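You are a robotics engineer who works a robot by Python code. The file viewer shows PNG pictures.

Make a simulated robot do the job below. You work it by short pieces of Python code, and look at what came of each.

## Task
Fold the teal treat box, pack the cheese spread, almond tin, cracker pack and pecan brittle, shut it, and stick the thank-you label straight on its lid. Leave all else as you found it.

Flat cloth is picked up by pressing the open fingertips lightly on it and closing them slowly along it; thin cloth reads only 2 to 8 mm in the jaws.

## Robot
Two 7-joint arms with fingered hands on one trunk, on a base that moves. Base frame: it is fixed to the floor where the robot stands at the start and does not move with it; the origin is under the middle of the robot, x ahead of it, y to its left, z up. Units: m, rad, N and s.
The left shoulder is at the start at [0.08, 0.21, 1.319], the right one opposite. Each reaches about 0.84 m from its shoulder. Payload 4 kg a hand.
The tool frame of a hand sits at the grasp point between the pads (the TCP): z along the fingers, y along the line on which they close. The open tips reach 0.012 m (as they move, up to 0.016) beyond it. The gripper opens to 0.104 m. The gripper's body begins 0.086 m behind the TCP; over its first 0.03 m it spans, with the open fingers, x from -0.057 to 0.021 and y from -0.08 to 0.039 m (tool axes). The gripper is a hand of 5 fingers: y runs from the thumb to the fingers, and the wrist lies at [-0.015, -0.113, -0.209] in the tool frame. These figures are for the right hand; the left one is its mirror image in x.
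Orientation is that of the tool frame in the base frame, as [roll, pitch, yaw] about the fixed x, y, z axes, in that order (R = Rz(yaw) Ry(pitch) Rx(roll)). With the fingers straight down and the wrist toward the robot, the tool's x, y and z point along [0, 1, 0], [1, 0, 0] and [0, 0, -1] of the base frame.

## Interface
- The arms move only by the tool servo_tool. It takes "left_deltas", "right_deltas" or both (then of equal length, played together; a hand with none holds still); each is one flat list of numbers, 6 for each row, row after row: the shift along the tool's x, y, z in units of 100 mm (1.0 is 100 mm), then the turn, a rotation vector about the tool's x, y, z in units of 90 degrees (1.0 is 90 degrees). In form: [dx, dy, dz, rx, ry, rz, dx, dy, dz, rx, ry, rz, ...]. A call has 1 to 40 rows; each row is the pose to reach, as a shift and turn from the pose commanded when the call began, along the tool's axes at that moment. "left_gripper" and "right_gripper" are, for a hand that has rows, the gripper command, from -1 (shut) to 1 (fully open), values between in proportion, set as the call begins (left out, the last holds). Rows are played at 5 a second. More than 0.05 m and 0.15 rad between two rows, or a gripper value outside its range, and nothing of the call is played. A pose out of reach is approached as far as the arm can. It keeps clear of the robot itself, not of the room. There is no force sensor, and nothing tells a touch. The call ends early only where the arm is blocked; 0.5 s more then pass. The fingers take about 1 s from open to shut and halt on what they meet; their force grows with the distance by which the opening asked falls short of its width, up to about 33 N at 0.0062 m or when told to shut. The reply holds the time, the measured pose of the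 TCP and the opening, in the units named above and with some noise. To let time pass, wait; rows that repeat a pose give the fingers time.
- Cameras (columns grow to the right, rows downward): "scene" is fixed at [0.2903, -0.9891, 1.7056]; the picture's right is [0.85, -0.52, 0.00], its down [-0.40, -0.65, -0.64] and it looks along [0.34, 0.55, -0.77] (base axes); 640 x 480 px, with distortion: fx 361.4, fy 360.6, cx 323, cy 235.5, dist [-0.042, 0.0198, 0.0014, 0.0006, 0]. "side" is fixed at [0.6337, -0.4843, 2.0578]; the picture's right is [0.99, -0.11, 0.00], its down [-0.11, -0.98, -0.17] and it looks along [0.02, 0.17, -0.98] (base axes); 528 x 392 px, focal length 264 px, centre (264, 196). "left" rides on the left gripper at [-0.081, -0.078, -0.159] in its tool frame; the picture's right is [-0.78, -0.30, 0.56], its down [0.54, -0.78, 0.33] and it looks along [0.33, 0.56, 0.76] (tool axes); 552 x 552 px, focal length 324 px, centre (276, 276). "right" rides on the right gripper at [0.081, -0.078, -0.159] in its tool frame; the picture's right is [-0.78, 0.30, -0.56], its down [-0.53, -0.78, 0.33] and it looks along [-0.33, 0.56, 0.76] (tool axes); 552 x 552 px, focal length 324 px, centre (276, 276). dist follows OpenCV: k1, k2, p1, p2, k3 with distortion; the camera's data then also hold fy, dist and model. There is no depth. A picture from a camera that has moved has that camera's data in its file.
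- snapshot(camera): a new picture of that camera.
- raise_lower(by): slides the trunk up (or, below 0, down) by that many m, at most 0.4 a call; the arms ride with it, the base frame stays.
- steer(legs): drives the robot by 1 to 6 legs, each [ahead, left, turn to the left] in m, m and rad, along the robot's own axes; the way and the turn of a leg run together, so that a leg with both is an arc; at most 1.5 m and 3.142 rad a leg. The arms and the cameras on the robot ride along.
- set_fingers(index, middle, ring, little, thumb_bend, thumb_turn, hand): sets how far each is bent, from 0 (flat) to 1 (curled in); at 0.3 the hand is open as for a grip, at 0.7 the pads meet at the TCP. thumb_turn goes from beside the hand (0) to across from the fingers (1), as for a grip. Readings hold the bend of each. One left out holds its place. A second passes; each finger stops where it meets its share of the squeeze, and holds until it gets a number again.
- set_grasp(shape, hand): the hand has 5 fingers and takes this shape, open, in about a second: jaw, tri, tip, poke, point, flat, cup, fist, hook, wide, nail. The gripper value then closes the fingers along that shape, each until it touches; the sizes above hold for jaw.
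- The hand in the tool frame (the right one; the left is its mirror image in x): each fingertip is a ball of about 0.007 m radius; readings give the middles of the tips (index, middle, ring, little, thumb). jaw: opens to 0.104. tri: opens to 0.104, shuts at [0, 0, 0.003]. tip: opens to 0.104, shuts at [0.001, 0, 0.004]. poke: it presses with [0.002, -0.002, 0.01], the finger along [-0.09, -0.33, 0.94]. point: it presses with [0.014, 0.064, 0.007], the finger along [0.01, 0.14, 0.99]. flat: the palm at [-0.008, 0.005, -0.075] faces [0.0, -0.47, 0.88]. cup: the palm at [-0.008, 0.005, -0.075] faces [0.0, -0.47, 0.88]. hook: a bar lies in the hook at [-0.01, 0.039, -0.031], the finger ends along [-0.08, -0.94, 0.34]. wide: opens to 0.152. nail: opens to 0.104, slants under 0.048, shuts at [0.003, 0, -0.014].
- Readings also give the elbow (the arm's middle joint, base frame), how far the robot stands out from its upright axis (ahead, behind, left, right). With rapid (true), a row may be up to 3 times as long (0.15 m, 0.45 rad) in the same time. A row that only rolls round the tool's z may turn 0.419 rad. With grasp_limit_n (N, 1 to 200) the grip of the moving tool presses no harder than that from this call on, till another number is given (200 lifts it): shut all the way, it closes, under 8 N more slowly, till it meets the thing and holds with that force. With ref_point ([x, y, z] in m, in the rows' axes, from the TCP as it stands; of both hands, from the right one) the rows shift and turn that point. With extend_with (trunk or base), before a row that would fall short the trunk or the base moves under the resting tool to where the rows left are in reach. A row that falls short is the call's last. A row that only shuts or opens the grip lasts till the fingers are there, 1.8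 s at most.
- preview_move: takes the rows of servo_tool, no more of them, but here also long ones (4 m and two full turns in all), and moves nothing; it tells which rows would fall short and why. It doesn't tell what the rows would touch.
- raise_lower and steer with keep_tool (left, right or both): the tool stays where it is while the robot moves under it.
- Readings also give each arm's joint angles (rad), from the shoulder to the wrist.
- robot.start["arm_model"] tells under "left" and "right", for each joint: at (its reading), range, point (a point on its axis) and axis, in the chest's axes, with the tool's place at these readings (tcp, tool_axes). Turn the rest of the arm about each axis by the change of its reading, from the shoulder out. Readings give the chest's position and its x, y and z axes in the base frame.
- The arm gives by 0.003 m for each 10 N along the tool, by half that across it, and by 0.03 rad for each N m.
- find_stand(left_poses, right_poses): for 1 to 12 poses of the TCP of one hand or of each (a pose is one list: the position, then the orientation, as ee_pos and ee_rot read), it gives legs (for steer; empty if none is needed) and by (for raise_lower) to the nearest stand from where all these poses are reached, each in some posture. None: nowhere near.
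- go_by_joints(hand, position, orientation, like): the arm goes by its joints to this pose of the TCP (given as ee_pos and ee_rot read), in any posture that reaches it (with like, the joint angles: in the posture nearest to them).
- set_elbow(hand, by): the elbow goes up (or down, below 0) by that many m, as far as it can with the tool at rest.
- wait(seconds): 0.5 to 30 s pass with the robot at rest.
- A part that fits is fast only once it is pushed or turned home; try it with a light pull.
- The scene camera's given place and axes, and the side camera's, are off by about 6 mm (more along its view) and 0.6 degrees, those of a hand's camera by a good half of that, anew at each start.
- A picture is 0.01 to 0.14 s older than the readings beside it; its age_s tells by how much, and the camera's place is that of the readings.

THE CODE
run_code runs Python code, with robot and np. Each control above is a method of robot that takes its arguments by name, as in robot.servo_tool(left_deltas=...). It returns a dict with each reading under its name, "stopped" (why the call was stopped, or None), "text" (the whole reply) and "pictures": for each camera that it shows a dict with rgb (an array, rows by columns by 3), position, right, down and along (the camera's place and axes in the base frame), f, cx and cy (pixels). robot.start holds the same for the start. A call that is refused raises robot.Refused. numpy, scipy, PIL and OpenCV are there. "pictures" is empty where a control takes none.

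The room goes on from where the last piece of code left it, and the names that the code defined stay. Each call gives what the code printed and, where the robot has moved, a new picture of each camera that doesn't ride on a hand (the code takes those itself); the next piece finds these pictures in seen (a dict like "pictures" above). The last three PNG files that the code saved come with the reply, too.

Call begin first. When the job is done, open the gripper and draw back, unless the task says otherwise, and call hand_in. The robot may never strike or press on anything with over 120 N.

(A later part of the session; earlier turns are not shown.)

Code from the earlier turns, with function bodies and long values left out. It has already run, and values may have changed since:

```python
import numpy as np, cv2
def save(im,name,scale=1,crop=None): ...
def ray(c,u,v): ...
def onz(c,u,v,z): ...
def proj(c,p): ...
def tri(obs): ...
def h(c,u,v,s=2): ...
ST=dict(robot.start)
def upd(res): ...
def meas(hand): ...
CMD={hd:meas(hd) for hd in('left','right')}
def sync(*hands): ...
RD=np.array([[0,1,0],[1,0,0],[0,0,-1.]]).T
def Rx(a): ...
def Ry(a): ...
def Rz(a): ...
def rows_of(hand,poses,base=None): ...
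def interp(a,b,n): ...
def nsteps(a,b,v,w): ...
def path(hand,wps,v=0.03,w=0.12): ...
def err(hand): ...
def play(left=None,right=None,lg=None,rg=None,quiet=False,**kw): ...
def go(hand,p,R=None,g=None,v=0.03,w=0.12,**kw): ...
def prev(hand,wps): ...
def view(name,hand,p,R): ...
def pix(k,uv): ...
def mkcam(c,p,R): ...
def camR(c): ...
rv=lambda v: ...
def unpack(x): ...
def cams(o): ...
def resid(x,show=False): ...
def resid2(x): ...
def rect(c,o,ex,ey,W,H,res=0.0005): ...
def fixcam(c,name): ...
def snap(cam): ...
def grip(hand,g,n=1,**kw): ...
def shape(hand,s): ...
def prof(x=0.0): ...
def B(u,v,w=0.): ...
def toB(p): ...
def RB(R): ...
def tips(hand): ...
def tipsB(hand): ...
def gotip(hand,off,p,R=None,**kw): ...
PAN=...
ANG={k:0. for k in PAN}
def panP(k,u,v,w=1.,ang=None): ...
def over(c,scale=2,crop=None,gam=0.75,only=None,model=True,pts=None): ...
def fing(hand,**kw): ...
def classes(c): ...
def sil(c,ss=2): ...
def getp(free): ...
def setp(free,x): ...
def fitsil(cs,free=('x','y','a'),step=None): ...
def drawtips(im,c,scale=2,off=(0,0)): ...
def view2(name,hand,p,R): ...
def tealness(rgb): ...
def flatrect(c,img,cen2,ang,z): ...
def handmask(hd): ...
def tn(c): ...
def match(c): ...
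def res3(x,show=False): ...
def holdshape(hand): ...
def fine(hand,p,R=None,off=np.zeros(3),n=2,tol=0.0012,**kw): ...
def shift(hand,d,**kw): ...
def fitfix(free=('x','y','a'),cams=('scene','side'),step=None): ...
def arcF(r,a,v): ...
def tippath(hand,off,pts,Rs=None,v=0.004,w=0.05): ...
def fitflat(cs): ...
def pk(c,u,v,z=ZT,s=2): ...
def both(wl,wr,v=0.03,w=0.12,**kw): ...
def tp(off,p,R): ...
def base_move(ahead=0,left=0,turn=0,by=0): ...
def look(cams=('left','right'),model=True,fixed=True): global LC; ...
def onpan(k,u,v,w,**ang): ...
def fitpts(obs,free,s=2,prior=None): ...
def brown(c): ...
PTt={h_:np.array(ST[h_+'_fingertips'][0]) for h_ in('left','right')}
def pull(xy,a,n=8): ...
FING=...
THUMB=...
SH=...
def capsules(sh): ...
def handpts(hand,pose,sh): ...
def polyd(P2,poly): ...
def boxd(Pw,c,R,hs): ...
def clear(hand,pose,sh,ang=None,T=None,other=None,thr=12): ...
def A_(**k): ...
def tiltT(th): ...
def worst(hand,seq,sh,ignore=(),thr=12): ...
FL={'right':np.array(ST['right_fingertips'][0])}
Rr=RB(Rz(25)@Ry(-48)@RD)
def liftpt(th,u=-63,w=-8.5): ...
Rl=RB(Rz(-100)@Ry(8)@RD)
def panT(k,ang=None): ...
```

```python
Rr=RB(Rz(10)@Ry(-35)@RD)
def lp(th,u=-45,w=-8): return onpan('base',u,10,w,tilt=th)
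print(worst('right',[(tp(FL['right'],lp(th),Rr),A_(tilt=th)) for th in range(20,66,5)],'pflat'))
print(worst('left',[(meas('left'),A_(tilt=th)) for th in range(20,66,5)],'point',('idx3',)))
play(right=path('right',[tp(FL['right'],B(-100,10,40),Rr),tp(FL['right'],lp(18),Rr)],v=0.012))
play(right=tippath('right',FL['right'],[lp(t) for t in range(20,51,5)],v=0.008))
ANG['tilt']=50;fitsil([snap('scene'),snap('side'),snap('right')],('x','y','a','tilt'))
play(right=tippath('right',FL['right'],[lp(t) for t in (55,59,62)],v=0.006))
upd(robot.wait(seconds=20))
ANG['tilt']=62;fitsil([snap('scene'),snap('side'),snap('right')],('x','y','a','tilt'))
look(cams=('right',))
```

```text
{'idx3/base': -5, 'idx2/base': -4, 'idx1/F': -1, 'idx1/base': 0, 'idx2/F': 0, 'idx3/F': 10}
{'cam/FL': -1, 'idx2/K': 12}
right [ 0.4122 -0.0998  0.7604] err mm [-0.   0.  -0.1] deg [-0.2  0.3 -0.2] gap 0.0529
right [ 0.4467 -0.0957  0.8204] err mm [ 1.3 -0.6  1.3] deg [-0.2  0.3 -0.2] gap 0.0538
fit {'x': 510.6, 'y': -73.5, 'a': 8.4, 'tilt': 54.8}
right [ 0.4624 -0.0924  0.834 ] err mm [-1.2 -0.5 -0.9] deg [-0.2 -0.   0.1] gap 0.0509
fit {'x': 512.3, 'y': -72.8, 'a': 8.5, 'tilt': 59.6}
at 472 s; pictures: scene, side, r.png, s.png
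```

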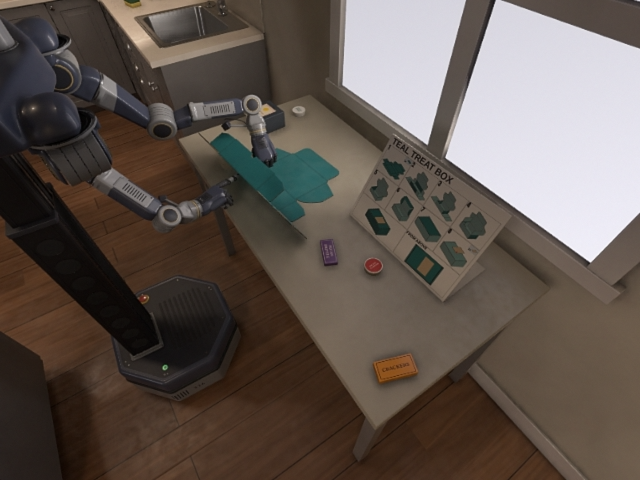

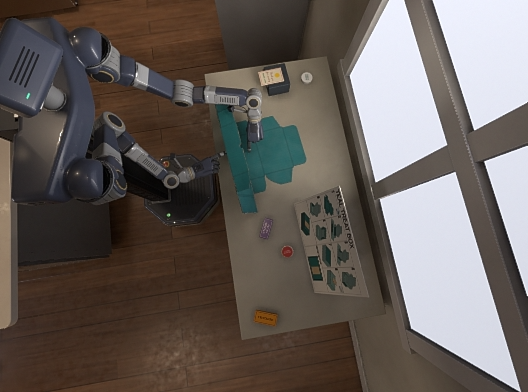

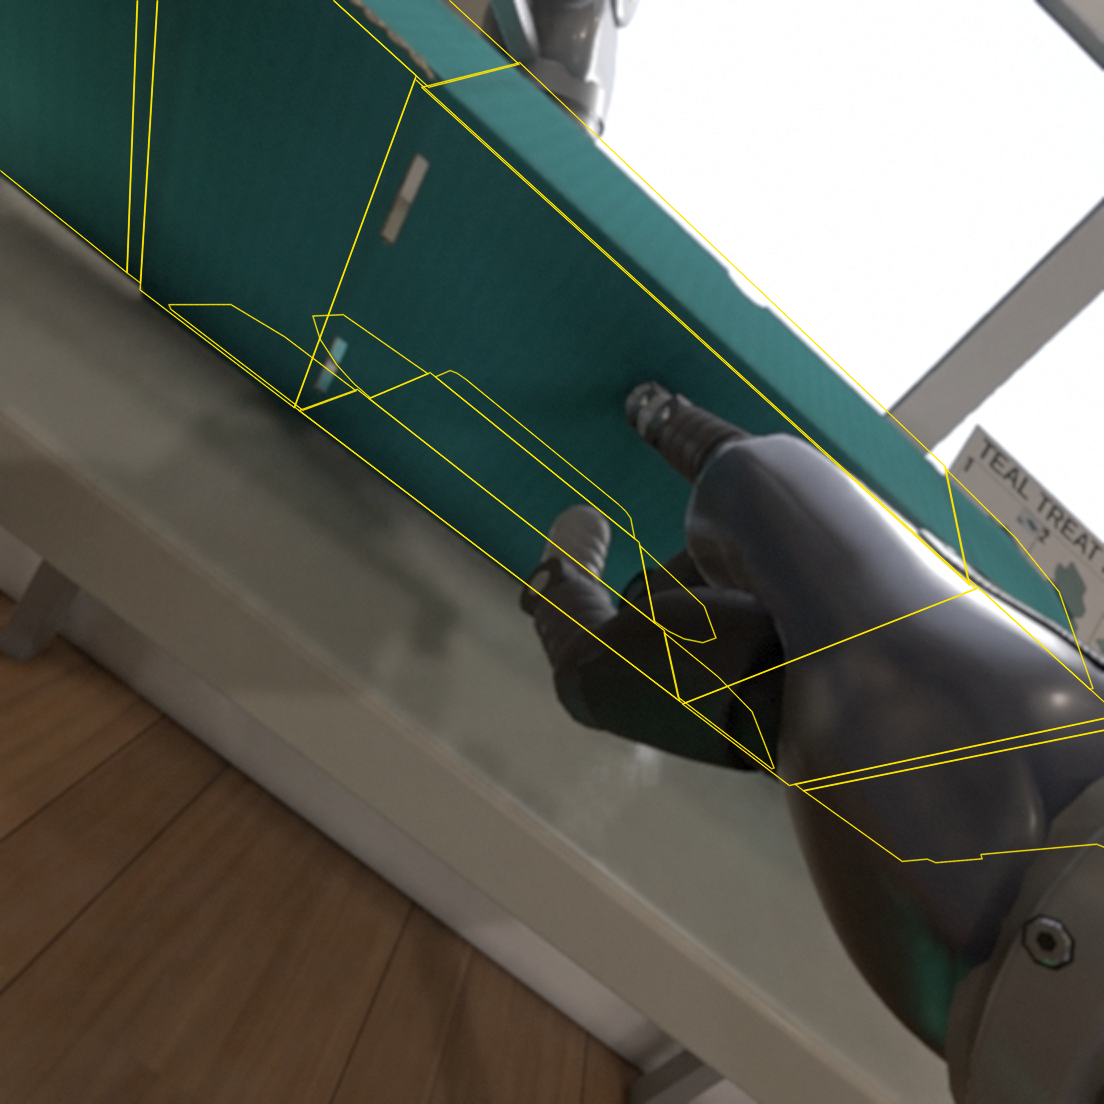

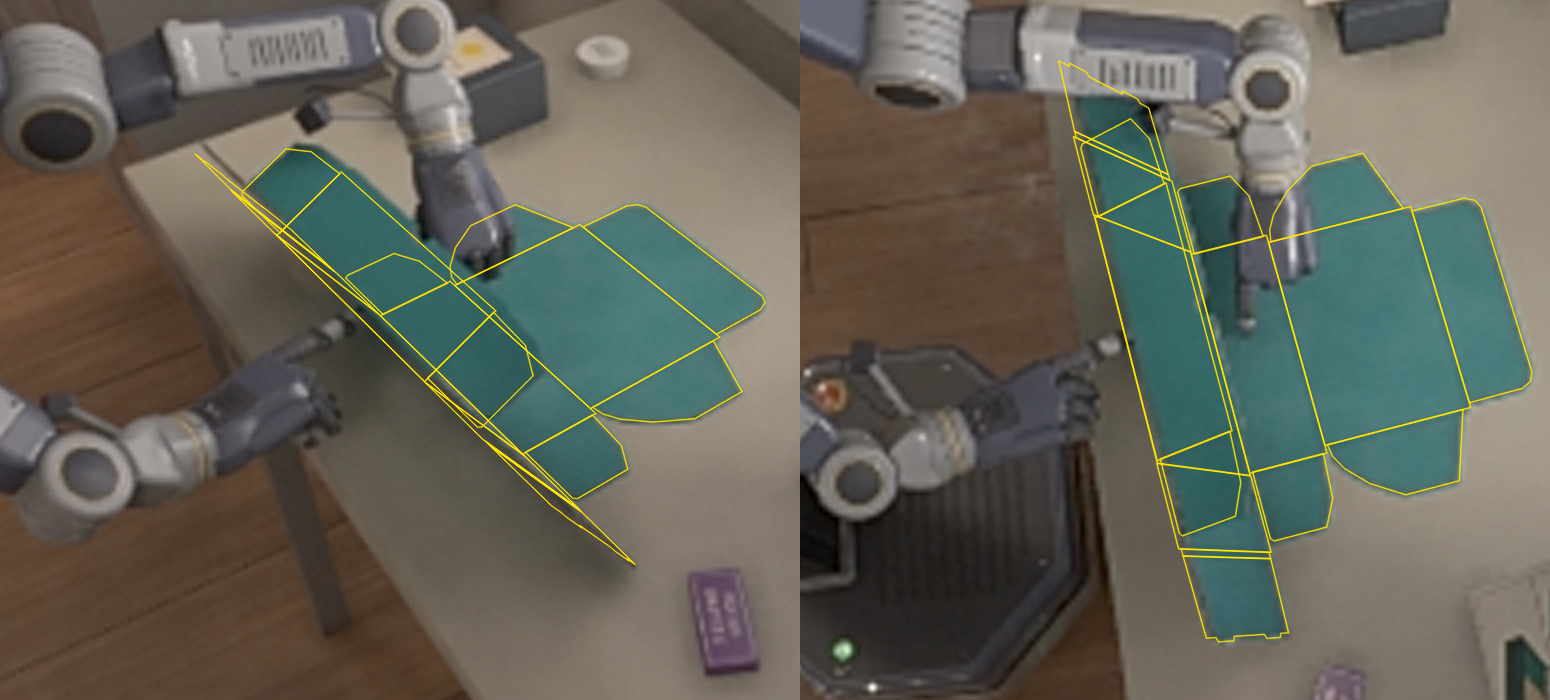

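```python
play(right=tippath('right',FL['right'],[lp(t) for t in (55,45,35,27)]+[B(-120,0,50)],v=0.01))
ANG['tilt']=38;fitsil([snap('scene'),snap('side'),snap('right')],('x','y','a','tilt','F'))
shift('left',[0,0,15],v=0.004,quiet=True);shift('left',[10,10,60],quiet=True)
upd(robot.wait(seconds=1))
fitsil([snap('scene'),snap('side'),snap('right')],('x','y','a','tilt','F','K'))
look(cams=('right',))
```

```text
right [ 0.3365 -0.1212  0.7805] err mm [-0.  -0.6  0.1] deg [-0.3  0.1 -0.2] gap 0.051
fit {'x': 512.5, 'y': -73.6, 'a': 8.2, 'tilt': 42.3, 'F': 93.6}
fit {'x': 512.3, 'y': -73.6, 'a': 8.1, 'tilt': 42.4, 'F': 93.7, 'K': 0.2}
at 480 s; pictures: scene, side, r.png, s.png
```

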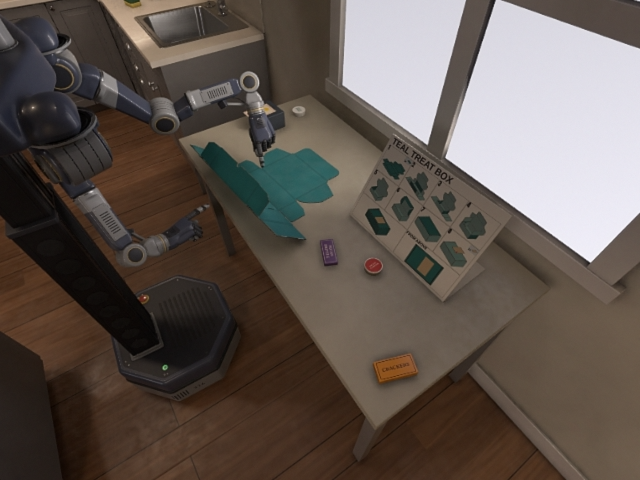

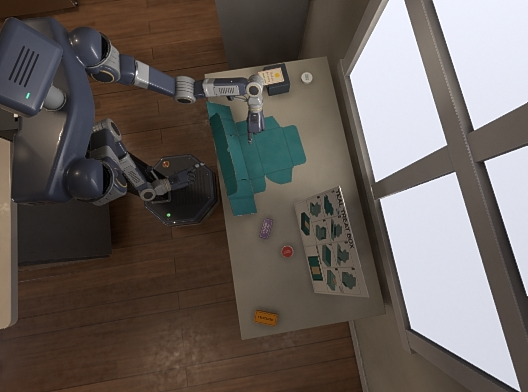

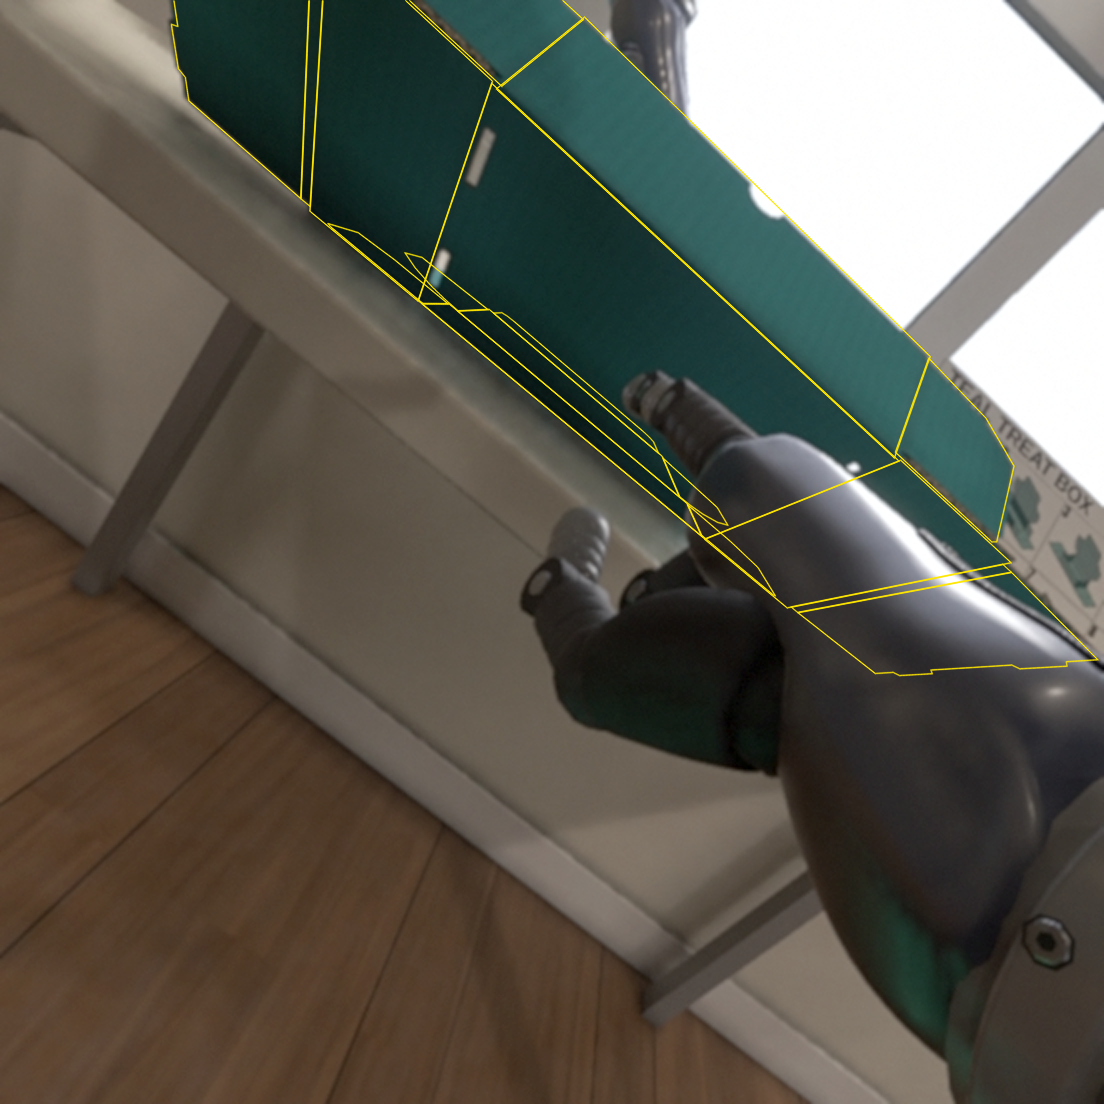

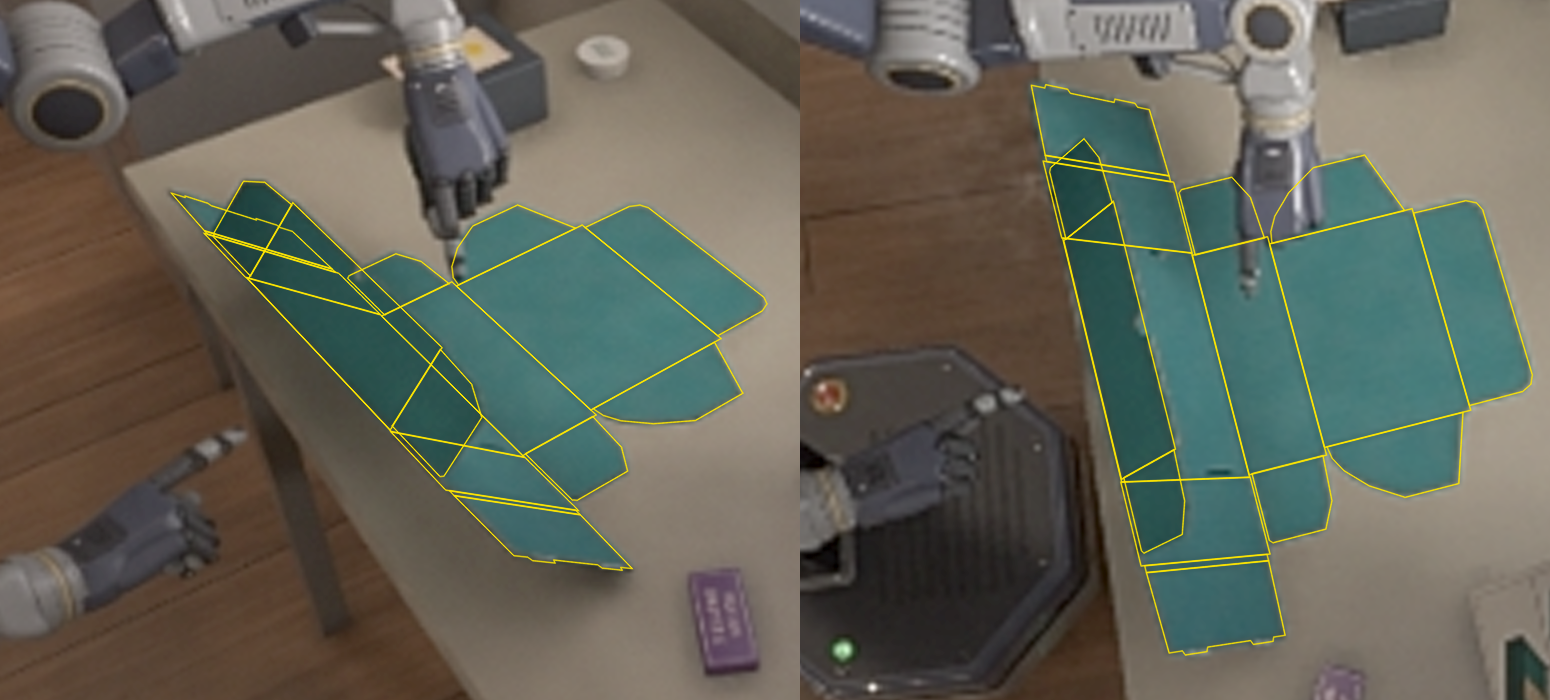

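```python
ANG['K']=0;ANG['F']=93.5
def chk(hand,wps,sh,ignore=(),ang=None,other=None,thr=10):
    ps=path(hand,wps,0.012,0.08);o_=worst(hand,[(p,ang,None,other) for p in ps],sh,ignore,thr);print('chk',hand,o_);return o_
wr=[tp(FL['right'],B(-130,-150,150),RB(Rz(20)@Ry(-30)@RD)),tp(FL['right'],B(-20,-260,260),RB(Rz(45)@Ry(-20)@RD))]
chk('right',wr,'pflat');play(right=path('right',wr))
Rl=RB(Rz(-75)@Ry(8)@RD)
wl=[tp(PTt['left'],B(125,120,130),None if 0 else CMD['left'][1]),tp(PTt['left'],B(90,215,150),Rl),tp(PTt['left'],onpan('OL',5,188,30),Rl)]
chk('left',wl,'point');play(left=path('left',wl))
base_move(0.10,-0.03)
print(worst('left',[(tp(PTt['left'],onpan('OL',5,188,9,tilt=t),Rl),A_(tilt=t,K=42-t)) for t in range(42,-1,-6)],'point',('idx3',)))
play(left=tippath('left',PTt['left'],[onpan('OL',5,188,9,tilt=t) for t in range(42,-1,-3)],v=0.004))
gotip('left',PTt['left'],B(5,188,5),v=0.003)
ANG['tilt']=0;ANG['K']=38
fitsil([snap('scene'),snap('side')],('x','y','a','K','lid'))
look(cams=('left',))
```

```text
chk right {}
right [ 0.4897 -0.4071  1.0116] err mm [-0.6 -3.3  2.4] deg [0.3 0.3 0.2] gap 0.051
chk left {}
left [0.5138 0.1843 0.8823] err mm [-3.3  2.8  2.6] deg [-0.  -0.4  0. ] gap 0.096
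base [0.1918, -0.0789, 0.001] [0.1908, -0.081, 1.2678]
{'th2/IL': 7, 'th3/IL': 9, 'idx2/OL': 11}
left [0.4765 0.1751 0.818 ] err mm [-2.5 -0.9  0.3] deg [-0.   0.1 -0.1] gap 0.096
left [0.4774 0.1744 0.8165] err mm [-1.6 -1.6  2.8] deg [-0.6 -0.3 -0.2] gap 0.096
fit {'x': 510.8, 'y': -72.8, 'a': 8.2, 'K': 40.1, 'lid': 0.1}
at 495 s; pictures: scene, side, l.png, s.png
```

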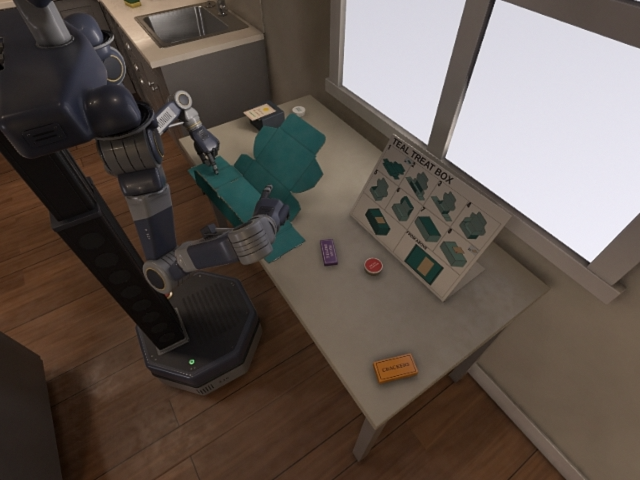

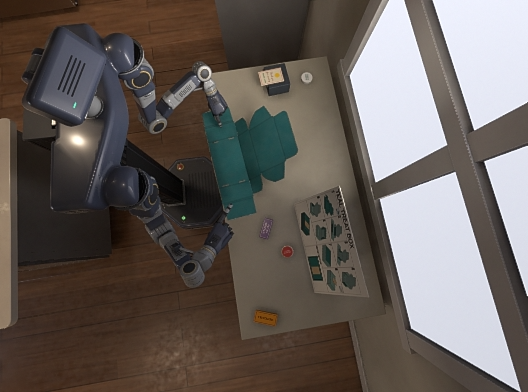

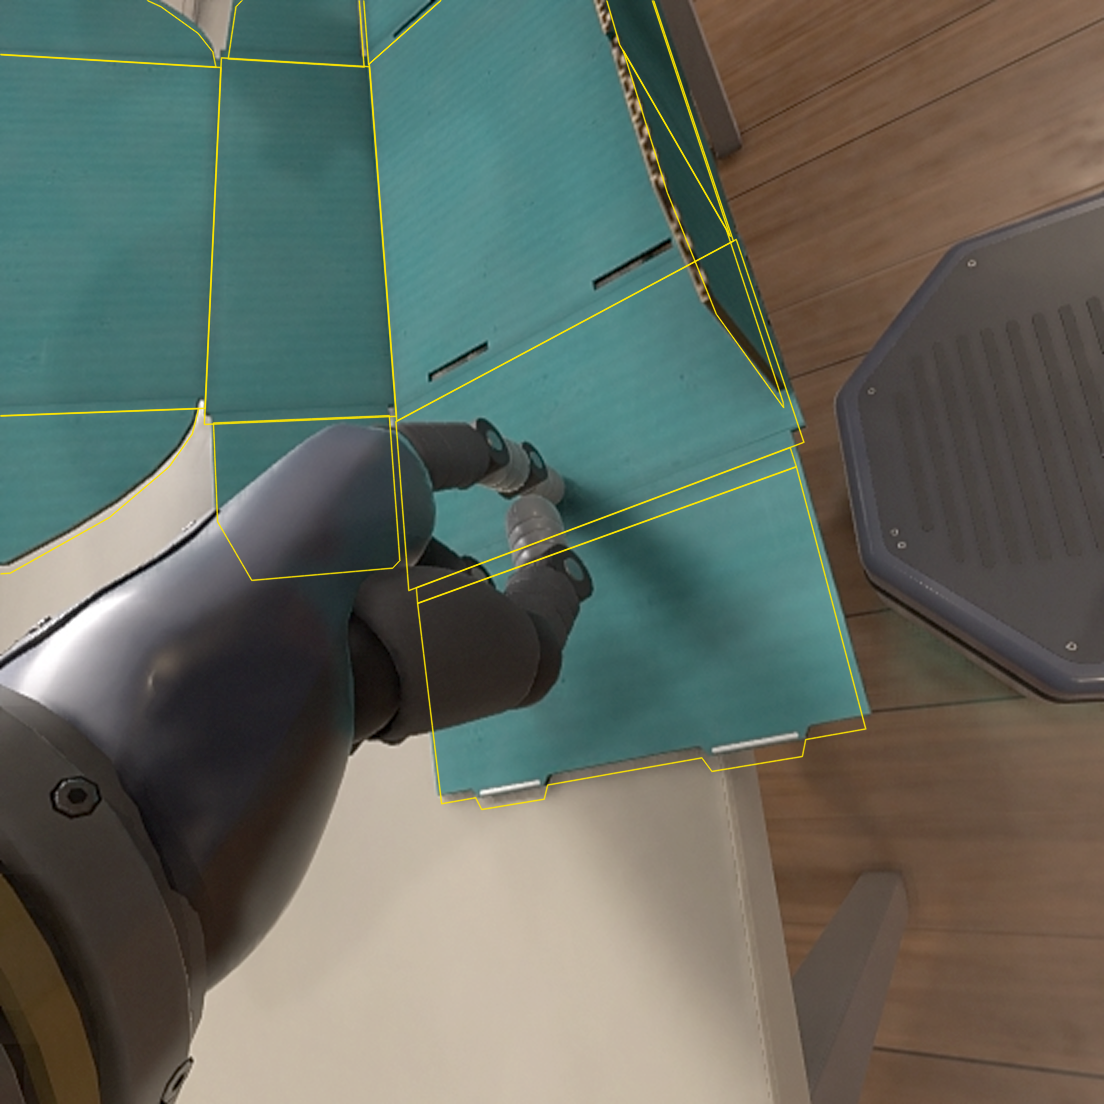

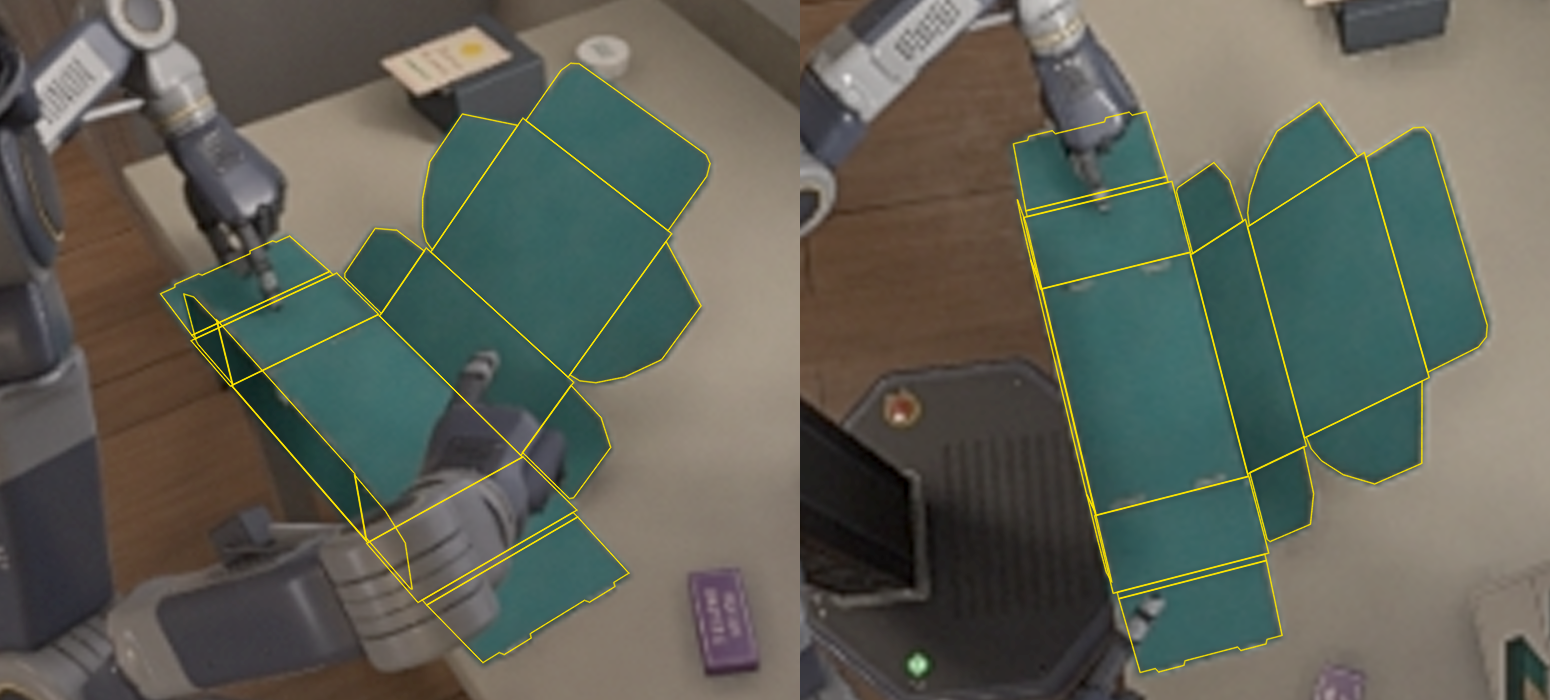

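```python
ANG['lid']=0
def seqK(yaw0,t0,yaw1,t1,u=322,v=-55,Kmax=116):
    seq=[]
    for s in np.linspace(0,1,17):
        K=36+(Kmax-36)*s;lid=min(8,s*60)
        seq.append((tp(FL['right'],onpan('tuck',u,v,-8.5,K=K,lid=lid),RB(Rz(yaw0+(yaw1-yaw0)*s)@Ry(t0+(t1-t0)*s)@RD)),A_(K=K,lid=lid)))
    return seq
for a in[(85,-40,70,0),(90,-45,80,10),(80,-45,60,10),(90,-50,90,0)]:
    print(a,worst('right',seqK(*a),'pflat'))
for u in(5,25,40): print(worst('left',[(tp(PTt['left'],B(u,190,8),RB(Rz(-80)@Ry(5)@RD)),A_(K=K,lid=8)) for K in range(40,121,10)],'point',('idx3',)))
```

```text
(85, -40, 70, 0) {'idx1/tuck': -11, 'th1/WR': -11, 'th2/WR': -11, 'idx2/tuck': -9, 'th3/WR': -9, 'wrist/card': -8, 'th3/lid': -8, 'idx3/tuck': -6, 'collar/card': -2, 'th3/tuck': -2, 'fore/card': 0, 'REACH': np.float64(0.657), 'palm/tuck': 1, 'th2/lid': 6, 'idx1/lid': 7, 'idx2/lid': 9, 'idx3/lid': 10, 'mid2/WR': 12}
(90, -45, 80, 10) {'wrist/card': -42, 'fore/card': -34, 'collar/card': -29, 'th2/WR': -9, 'idx1/tuck': -8, 'th3/lid': -7, 'th3/WR': -7, 'idx2/tuck': -6, 'idx3/tuck': -5, 'th1/WR': -3, 'th3/tuck': -3, 'REACH': np.float64(0.69), 'palm/tuck': 3, 'cambar/card': 9, 'idx3/lid': 10, 'idx1/lid': 10, 'idx2/lid': 10, 'th2/lid': 10}
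(80, -45, 60, 10) {'th1/WR': -16, 'idx1/tuck': -11, 'th2/WR': -11, 'idx2/tuck': -10, 'th3/WR': -9, 'th3/lid': -8, 'idx3/tuck': -6, 'palm/tuck': -3, 'wrist/card': 0, 'th3/tuck': 0, 'REACH': np.float64(0.649), 'idx1/lid': 1, 'th2/lid': 2, 'mid2/WR': 4, 'collar/card': 5, 'mid3/WR': 5, 'idx2/lid': 6, 'palm/WR': 7, 'palm/lid': 8, 'idx1/WR': 8, 'fore/card': 8, 'idx3/lid': 9, 'mid1/WR': 9, 'mid1/lid': 9, 'mid1/tuck': 9, 'mid2/lid': 10, 'mid2/tuck': 10}
(90, -50, 90, 0) {'wrist/card': -50, 'fore/card': -42, 'collar/card': -33, 'th2/WR': -9, 'th3/WR': -7, 'idx3/tuck': -5, 'idx2/tuck': -5, 'idx1/tuck': -5, 'th3/lid': -5, 'th1/WR': -2, 'th3/tuck': -1, 'REACH': np.float64(0.702), 'cambar/card': 1, 'idx1/lid': 9, 'idx2/lid': 9, 'th2/lid': 9, 'idx3/lid': 10, 'palm/tuck': 11}
{'idx2/OL': 12}
{'idx1/KL': 8, 'idx2/KL': 9, 'idx2/OL': 12}
{'idx1/KL': -5, 'idx2/KL': -4, 'idx2/OL': 12}
at 495 s; pictures: none, as the robot has not moved
```

```python
NI={'right':np.array([0.001,0.029,-0.0145]),'left':np.array([-0.001,0.029,-0.0145])};NT={'right':np.array([0.001,-0.0292,-0.015]),'left':np.array([-0.001,-0.0292,-0.015])}
def seqK(yaw0,t0,yaw1,t1,u=361,v=-40,K0=36,Kmax=116):
    seq=[]
    for s in np.linspace(0,1,17):
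        K=K0+(Kmax-K0)*s;lid=min(8,max(0,(K-40)*0.5))
        seq.append((tp(NI['right'],onpan('tuck',u,v,-8,K=K,lid=lid),RB(Rz(yaw0+(yaw1-yaw0)*s)@Ry(t0+(t1-t0)*s)@RD)),A_(K=K,lid=lid)))
    return seq
for a in[(0,5,30,10),(0,5,50,10),(10,5,60,15)]:
    sq=seqK(*a);print(a,worst('right',sq,'nail'),[np.round(handpts('right',s[0],'nail')[3],2) for s in sq[::4]])
    print(np.round([s[0][0]+s[0][1]@[-0.015,-0.113,-0.209] for s in sq[::4]],2).tolist())
print(ST['stands out'],ST['chest position'])
```

```text
(0, 5, 30, 10) {'mid1/tuck': -8, 'mid2/tuck': -7, 'ring1/tuck': -4, 'ring2/tuck': -3, 'idx3/tuck': -1, 'REACH': np.float64(0.18), 'idx2/tuck': 7, 'mid3/tuck': 7, 'lit1/tuck': 8, 'lit2/tuck': 9, 'ring3/tuck': 9} [np.float64(0.49), np.float64(0.39), np.float64(0.31), np.float64(0.22), np.float64(0.14)]
[[0.7, -0.1, 1.17], [0.62, -0.13, 1.26], [0.54, -0.15, 1.29], [0.46, -0.18, 1.29], [0.38, -0.2, 1.26]]
(0, 5, 50, 10) {'mid1/tuck': -8, 'mid2/tuck': -7, 'ring1/tuck': -4, 'ring2/tuck': -3, 'idx3/tuck': -1, 'REACH': np.float64(0.193), 'mid3/tuck': 4, 'idx2/tuck': 5, 'ring3/tuck': 6, 'lit1/tuck': 8, 'lit2/tuck': 9, 'th3/tuck': 12} [np.float64(0.49), np.float64(0.39), np.float64(0.31), np.float64(0.23), np.float64(0.16)]
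[[0.7, -0.1, 1.17], [0.63, -0.14, 1.26], [0.55, -0.17, 1.29], [0.48, -0.2, 1.29], [0.41, -0.22, 1.26]]
(10, 5, 60, 15) {'mid1/tuck': -8, 'mid2/tuck': -7, 'ring1/tuck': -4, 'ring2/tuck': -3, 'idx3/tuck': -1, 'REACH': np.float64(0.186), 'idx2/tuck': 3, 'mid3/tuck': 3, 'ring3/tuck': 5, 'th3/tuck': 6, 'lit1/tuck': 9, 'lit2/tuck': 10} [np.float64(0.49), np.float64(0.4), np.float64(0.33), np.float64(0.25), np.float64(0.19)]
[[0.71, -0.12, 1.17], [0.64, -0.15, 1.26], [0.58, -0.18, 1.3], [0.5, -0.2, 1.3], [0.43, -0.21, 1.27]]
[0.359, 0.27, 0.399, 0.539] [0.1902, -0.08, 1.2688]
at 495 s; pictures: none, as the robot has not moved
```

```python
shift('left',[0,0,5],v=0.004,quiet=True)
base_move(-0.09)
shape('right','hook');print(ST['right_fingertips'],ST['right_bend'],ST['right_finger_gap'])
fitsil([snap('scene'),snap('side')],('x','y','a','K'))
gotip('left',PTt['left'],B(22,190,16),RB(Rz(-80)@Ry(5)@RD),quiet=True);gotip('left',PTt['left'],B(22,190,4),v=0.004)
save(over(snap('right'),model=False),'r.png')
```

```text
base [0.0969, -0.0786, 0.003] [0.0991, -0.0818, 1.2684]
[[0.009, 0.034, -0.0163], [-0.0098, 0.0376, -0.01], [-0.0276, 0.033, -0.0131], [-0.0466, 0.0254, -0.0282], [0.0483, 0.0489, -0.0421]] [0.58, 0.52, 0.55, 0.62, 0.78, 0.18] 0.0402
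fit {'x': 510.8, 'y': -73.0, 'a': 8.2, 'K': 40.2}
left [0.5007 0.1833 0.8141] err mm [1.4 1.1 4.6] deg [-0.7 -0.2  0. ] gap 0.0
at 503 s; pictures: scene, side, r.png
```

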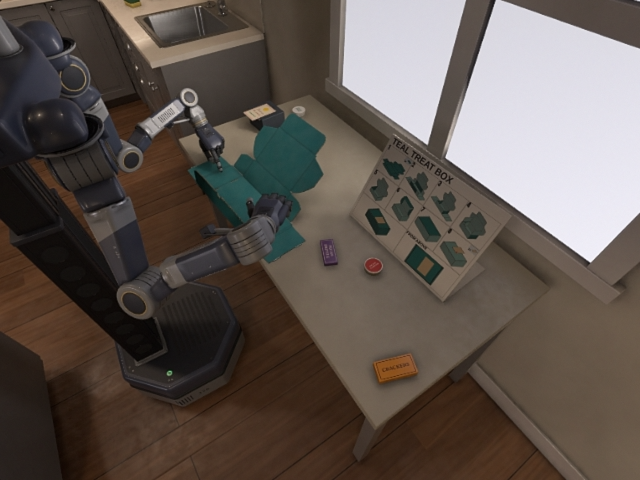

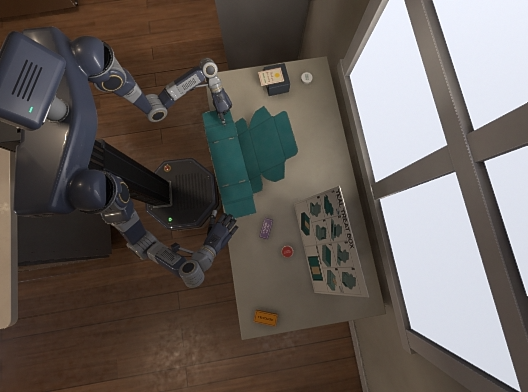

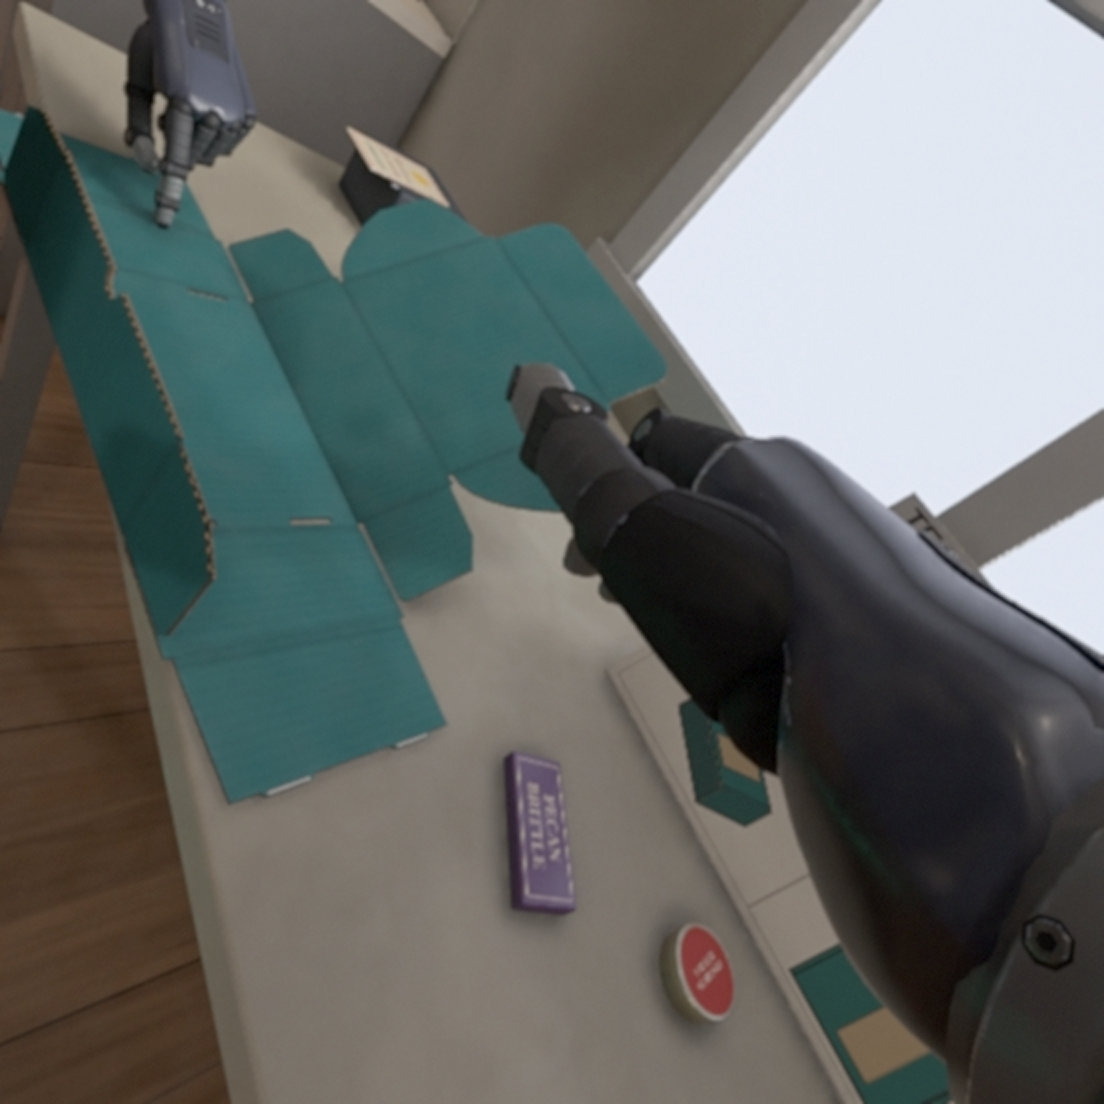

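```python
FING['hook']=[(60,-38),(50,-16),(34,-13)];THUMB['hook']=[(30,0,-72),(44,32,-55),(48,49,-42)];SH['hook']=(['hook']*4,'hook')
HK={'right':np.array([-0.009,0.035,-0.013]),'left':np.array([0.009,0.035,-0.013])}
def poseK(K,lid,u=360,w=-8.5,v=-25):
    s=(K-36)/80
    return tp(HK['right'],onpan('tuck',u,v,w,K=K,lid=lid),RB(Rz(8*s)@Ry(-3+15*s)@RD))
sq=[(poseK(K,min(8,max(0,(K-40)*0.5))),A_(K=K,lid=min(8,max(0,(K-40)*0.5)))) for K in range(36,117,5)]
print(worst('right',sq,'hook'))
wr=[tp(HK['right'],B(200,-120,260),RB(Rz(10)@Ry(-5)@RD)),poseK(40,0,388,25),poseK(40,0,390,-14),poseK(40,0,360,-14)]
chk('right',wr,'hook');prev('right',wr+[s[0] for s in sq[::4]])
```

```text
{'lit3/tuck': -9, 'lit2/tuck': -5, 'ring3/tuck': -4, 'idx3/tuck': -1, 'ring2/tuck': 0, 'mid3/tuck': 0, 'mid2/tuck': 3, 'idx2/tuck': 3, 'th3/tuck': 6, 'ring1/tuck': 10, 'mid1/tuck': 10, 'idx1/tuck': 10}
chk right {'lit3/tuck': -9, 'lit2/tuck': 0, 'ring3/tuck': 3, 'th3/tuck': 4, 'idx3/tuck': 6, 'mid3/tuck': 6, 'ring2/tuck': 7, 'th2/tuck': 9}
every row is in reach
right fingertips at the last pose, as now bent (base frame): [[0.445, -0.088, 1.051], [0.452, -0.106, 1.043], [0.452, -0.125, 1.05], [0.451, -0.145, 1.066], [0.452, -0.044, 1.072]]
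at 503 s; pictures: scene, side
```

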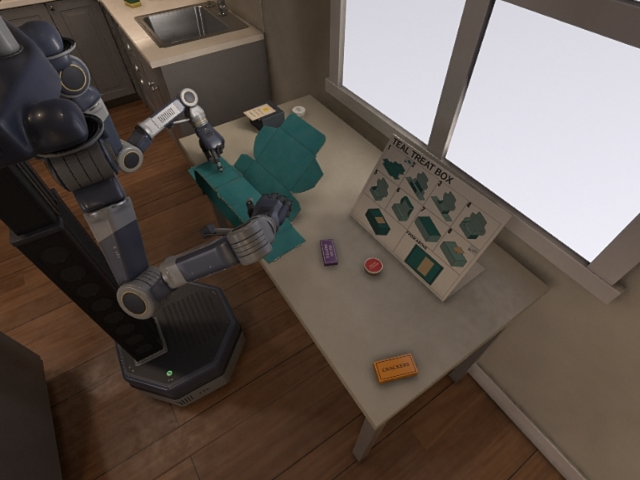

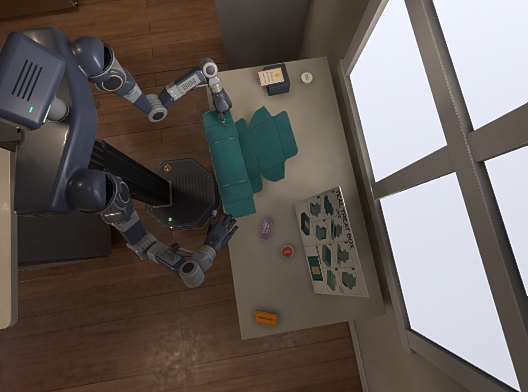

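```python
fing('right',little=0.1);print(ST['right_fingertips']);SH['hook']=(['hook']*3+['wide'],'hook')
play(right=path('right',wr[:2]));play(right=path('right',wr[2:],v=0.008))
play(right=path('right',[poseK(K,min(8,max(0,(K-40)*0.5))) for K in range(40,81,5)],v=0.012))
ANG['K']=80;ANG['lid']=8
fitsil([snap('scene'),snap('side')],('x','y','a','K','lid'))
look(cams=('left',))
```

```text
[[0.009, 0.034, -0.0163], [-0.0098, 0.0376, -0.01], [-0.028, 0.0307, -0.0147], [-0.0479, 0.0422, -0.0217], [0.0502, 0.0482, -0.0418]]
right [ 0.7774 -0.0487  1.0033] err mm [ 1.7  2.6 -1.1] deg [-0.   0.1  0.2] gap 0.0352
right [ 0.7784 -0.0502  0.957 ] err mm [-0.8  0.6  0.4] deg [-0.1 -0.   0.2] gap 0.0352
right [ 0.5833 -0.0802  1.0733] err mm [-0.1  1.4  1.2] deg [-0.1 -0.3  0. ] gap 0.0352
fit {'x': 511.0, 'y': -73.0, 'a': 7.7, 'K': 80.1, 'lid': 8.4}
at 516 s; pictures: scene, side, l.png, s.png
```

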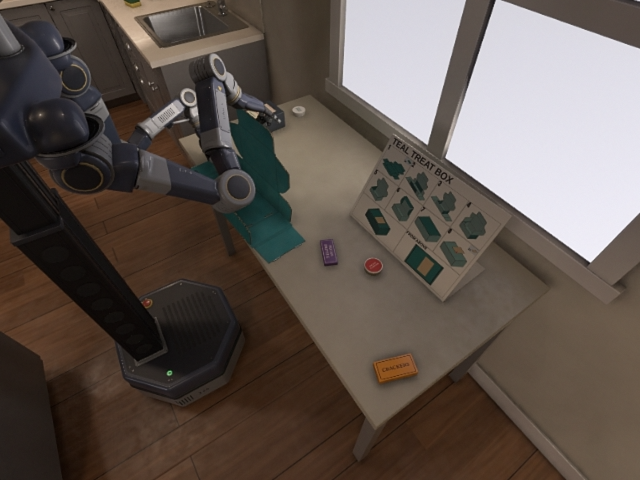

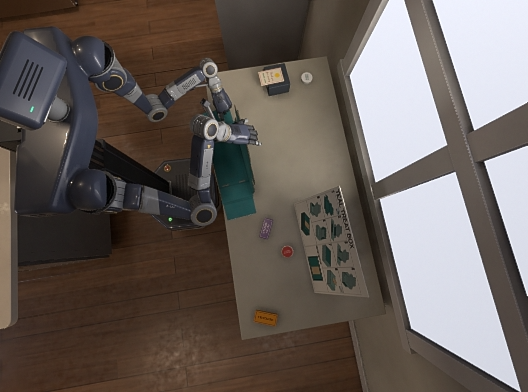

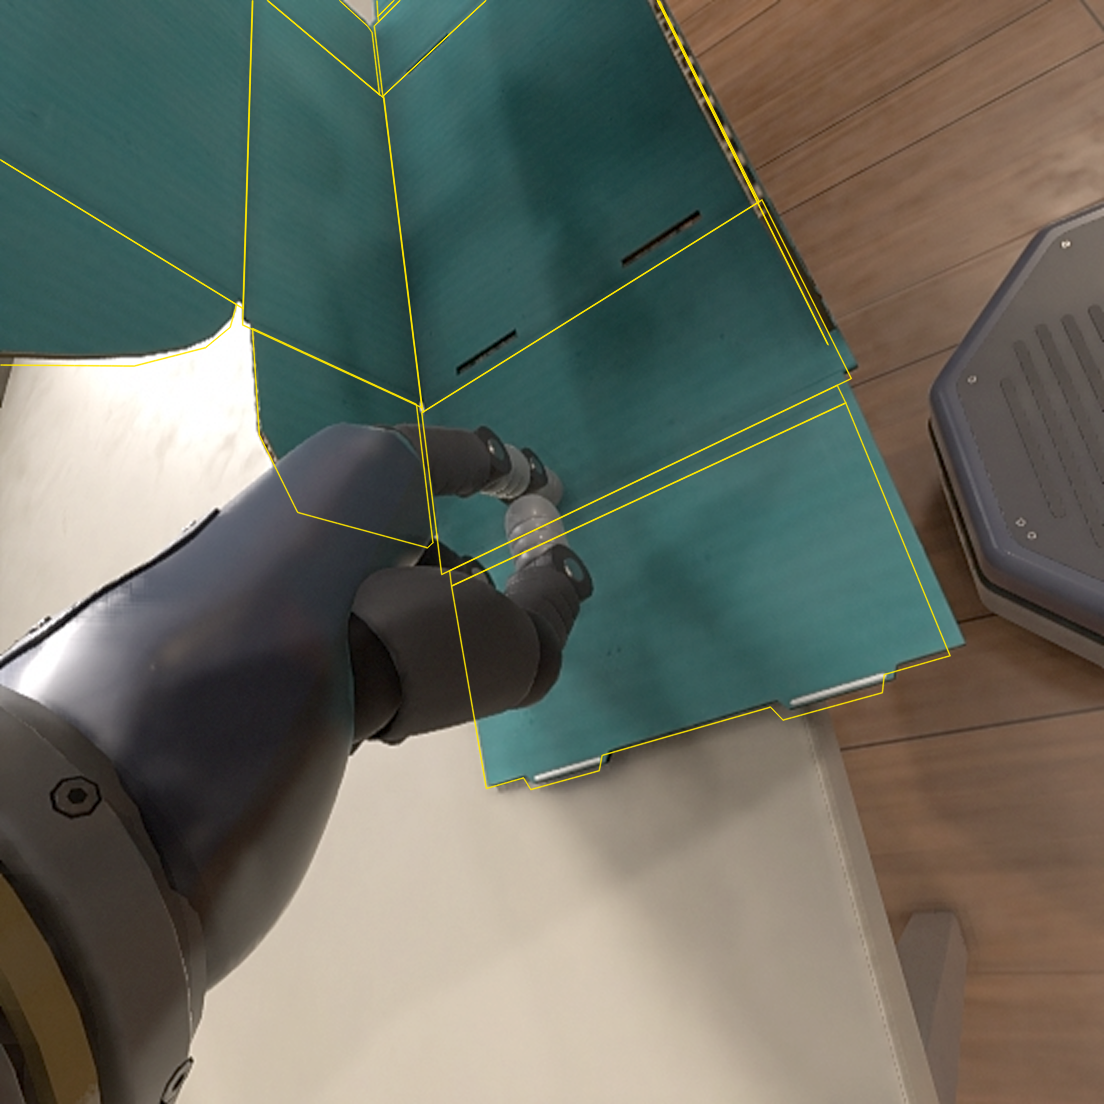

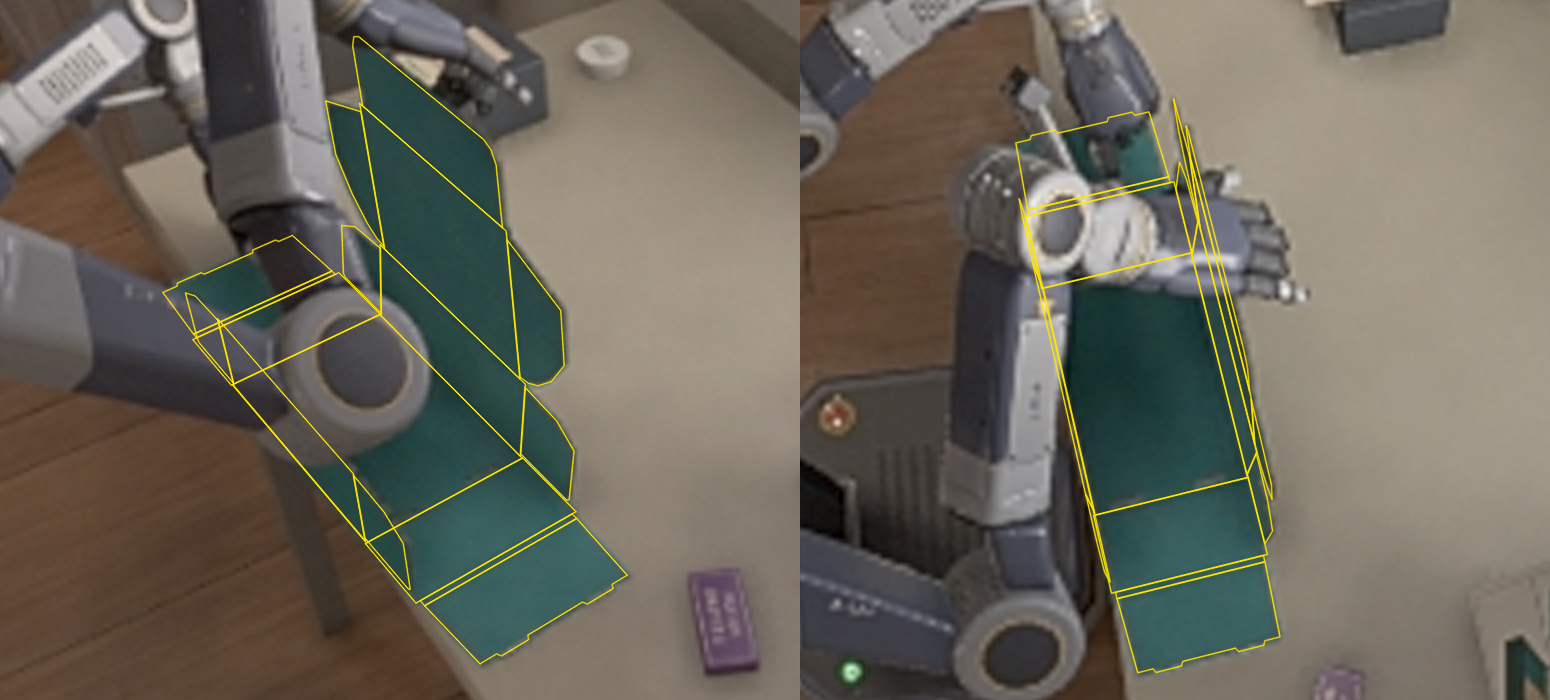

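```python
print(ST['right_elbow'])
play(right=path('right',[poseK(K,10) for K in range(85,115,5)]+[poseK(114,10)],v=0.012));print(ST['right_elbow'],ST['right_joint angles'])
upd(robot.wait(seconds=20))
ANG['K']=114;ANG['lid']=10
fitsil([snap('scene'),snap('side'),snap('left')],('x','y','a','K','lid'))
save(over(snap('left')),'a.png')
play(right=path('right',[poseK(K,l_) for K,l_ in((110,8),(104,5),(98,3),(92,1),(86,0),(80,0))]+[poseK(80,0,u=400)],v=0.012))
upd(robot.wait(seconds=2))
ANG['K']=90;ANG['lid']=3
fitsil([snap('scene'),snap('side'),snap('left')],('x','y','a','K','lid'))
look(cams=('left',))
```

```text
[0.4282, -0.3425, 1.1137]
right [ 0.4152 -0.1072  1.0435] err mm [-0.4  0.   2.1] deg [ 0.  -0.  -0.1] gap 0.0352
[0.4381, -0.4151, 1.1854] [0.375, 1.304, -1.412, 2.227, 0.988, -1.819, 1.422]
fit {'x': 511.1, 'y': -74.7, 'a': 8.5, 'K': 116.5, 'lid': 7.0}
right [ 0.6172 -0.077   1.107 ] err mm [-1.4  0.6 -0.2] deg [-0.   0.1  0.1] gap 0.0354
fit {'x': 511.4, 'y': -74.9, 'a': 8.6, 'K': 91.2, 'lid': 4.3}
at 547 s; pictures: scene, side, a.png, l.png, s.png
```

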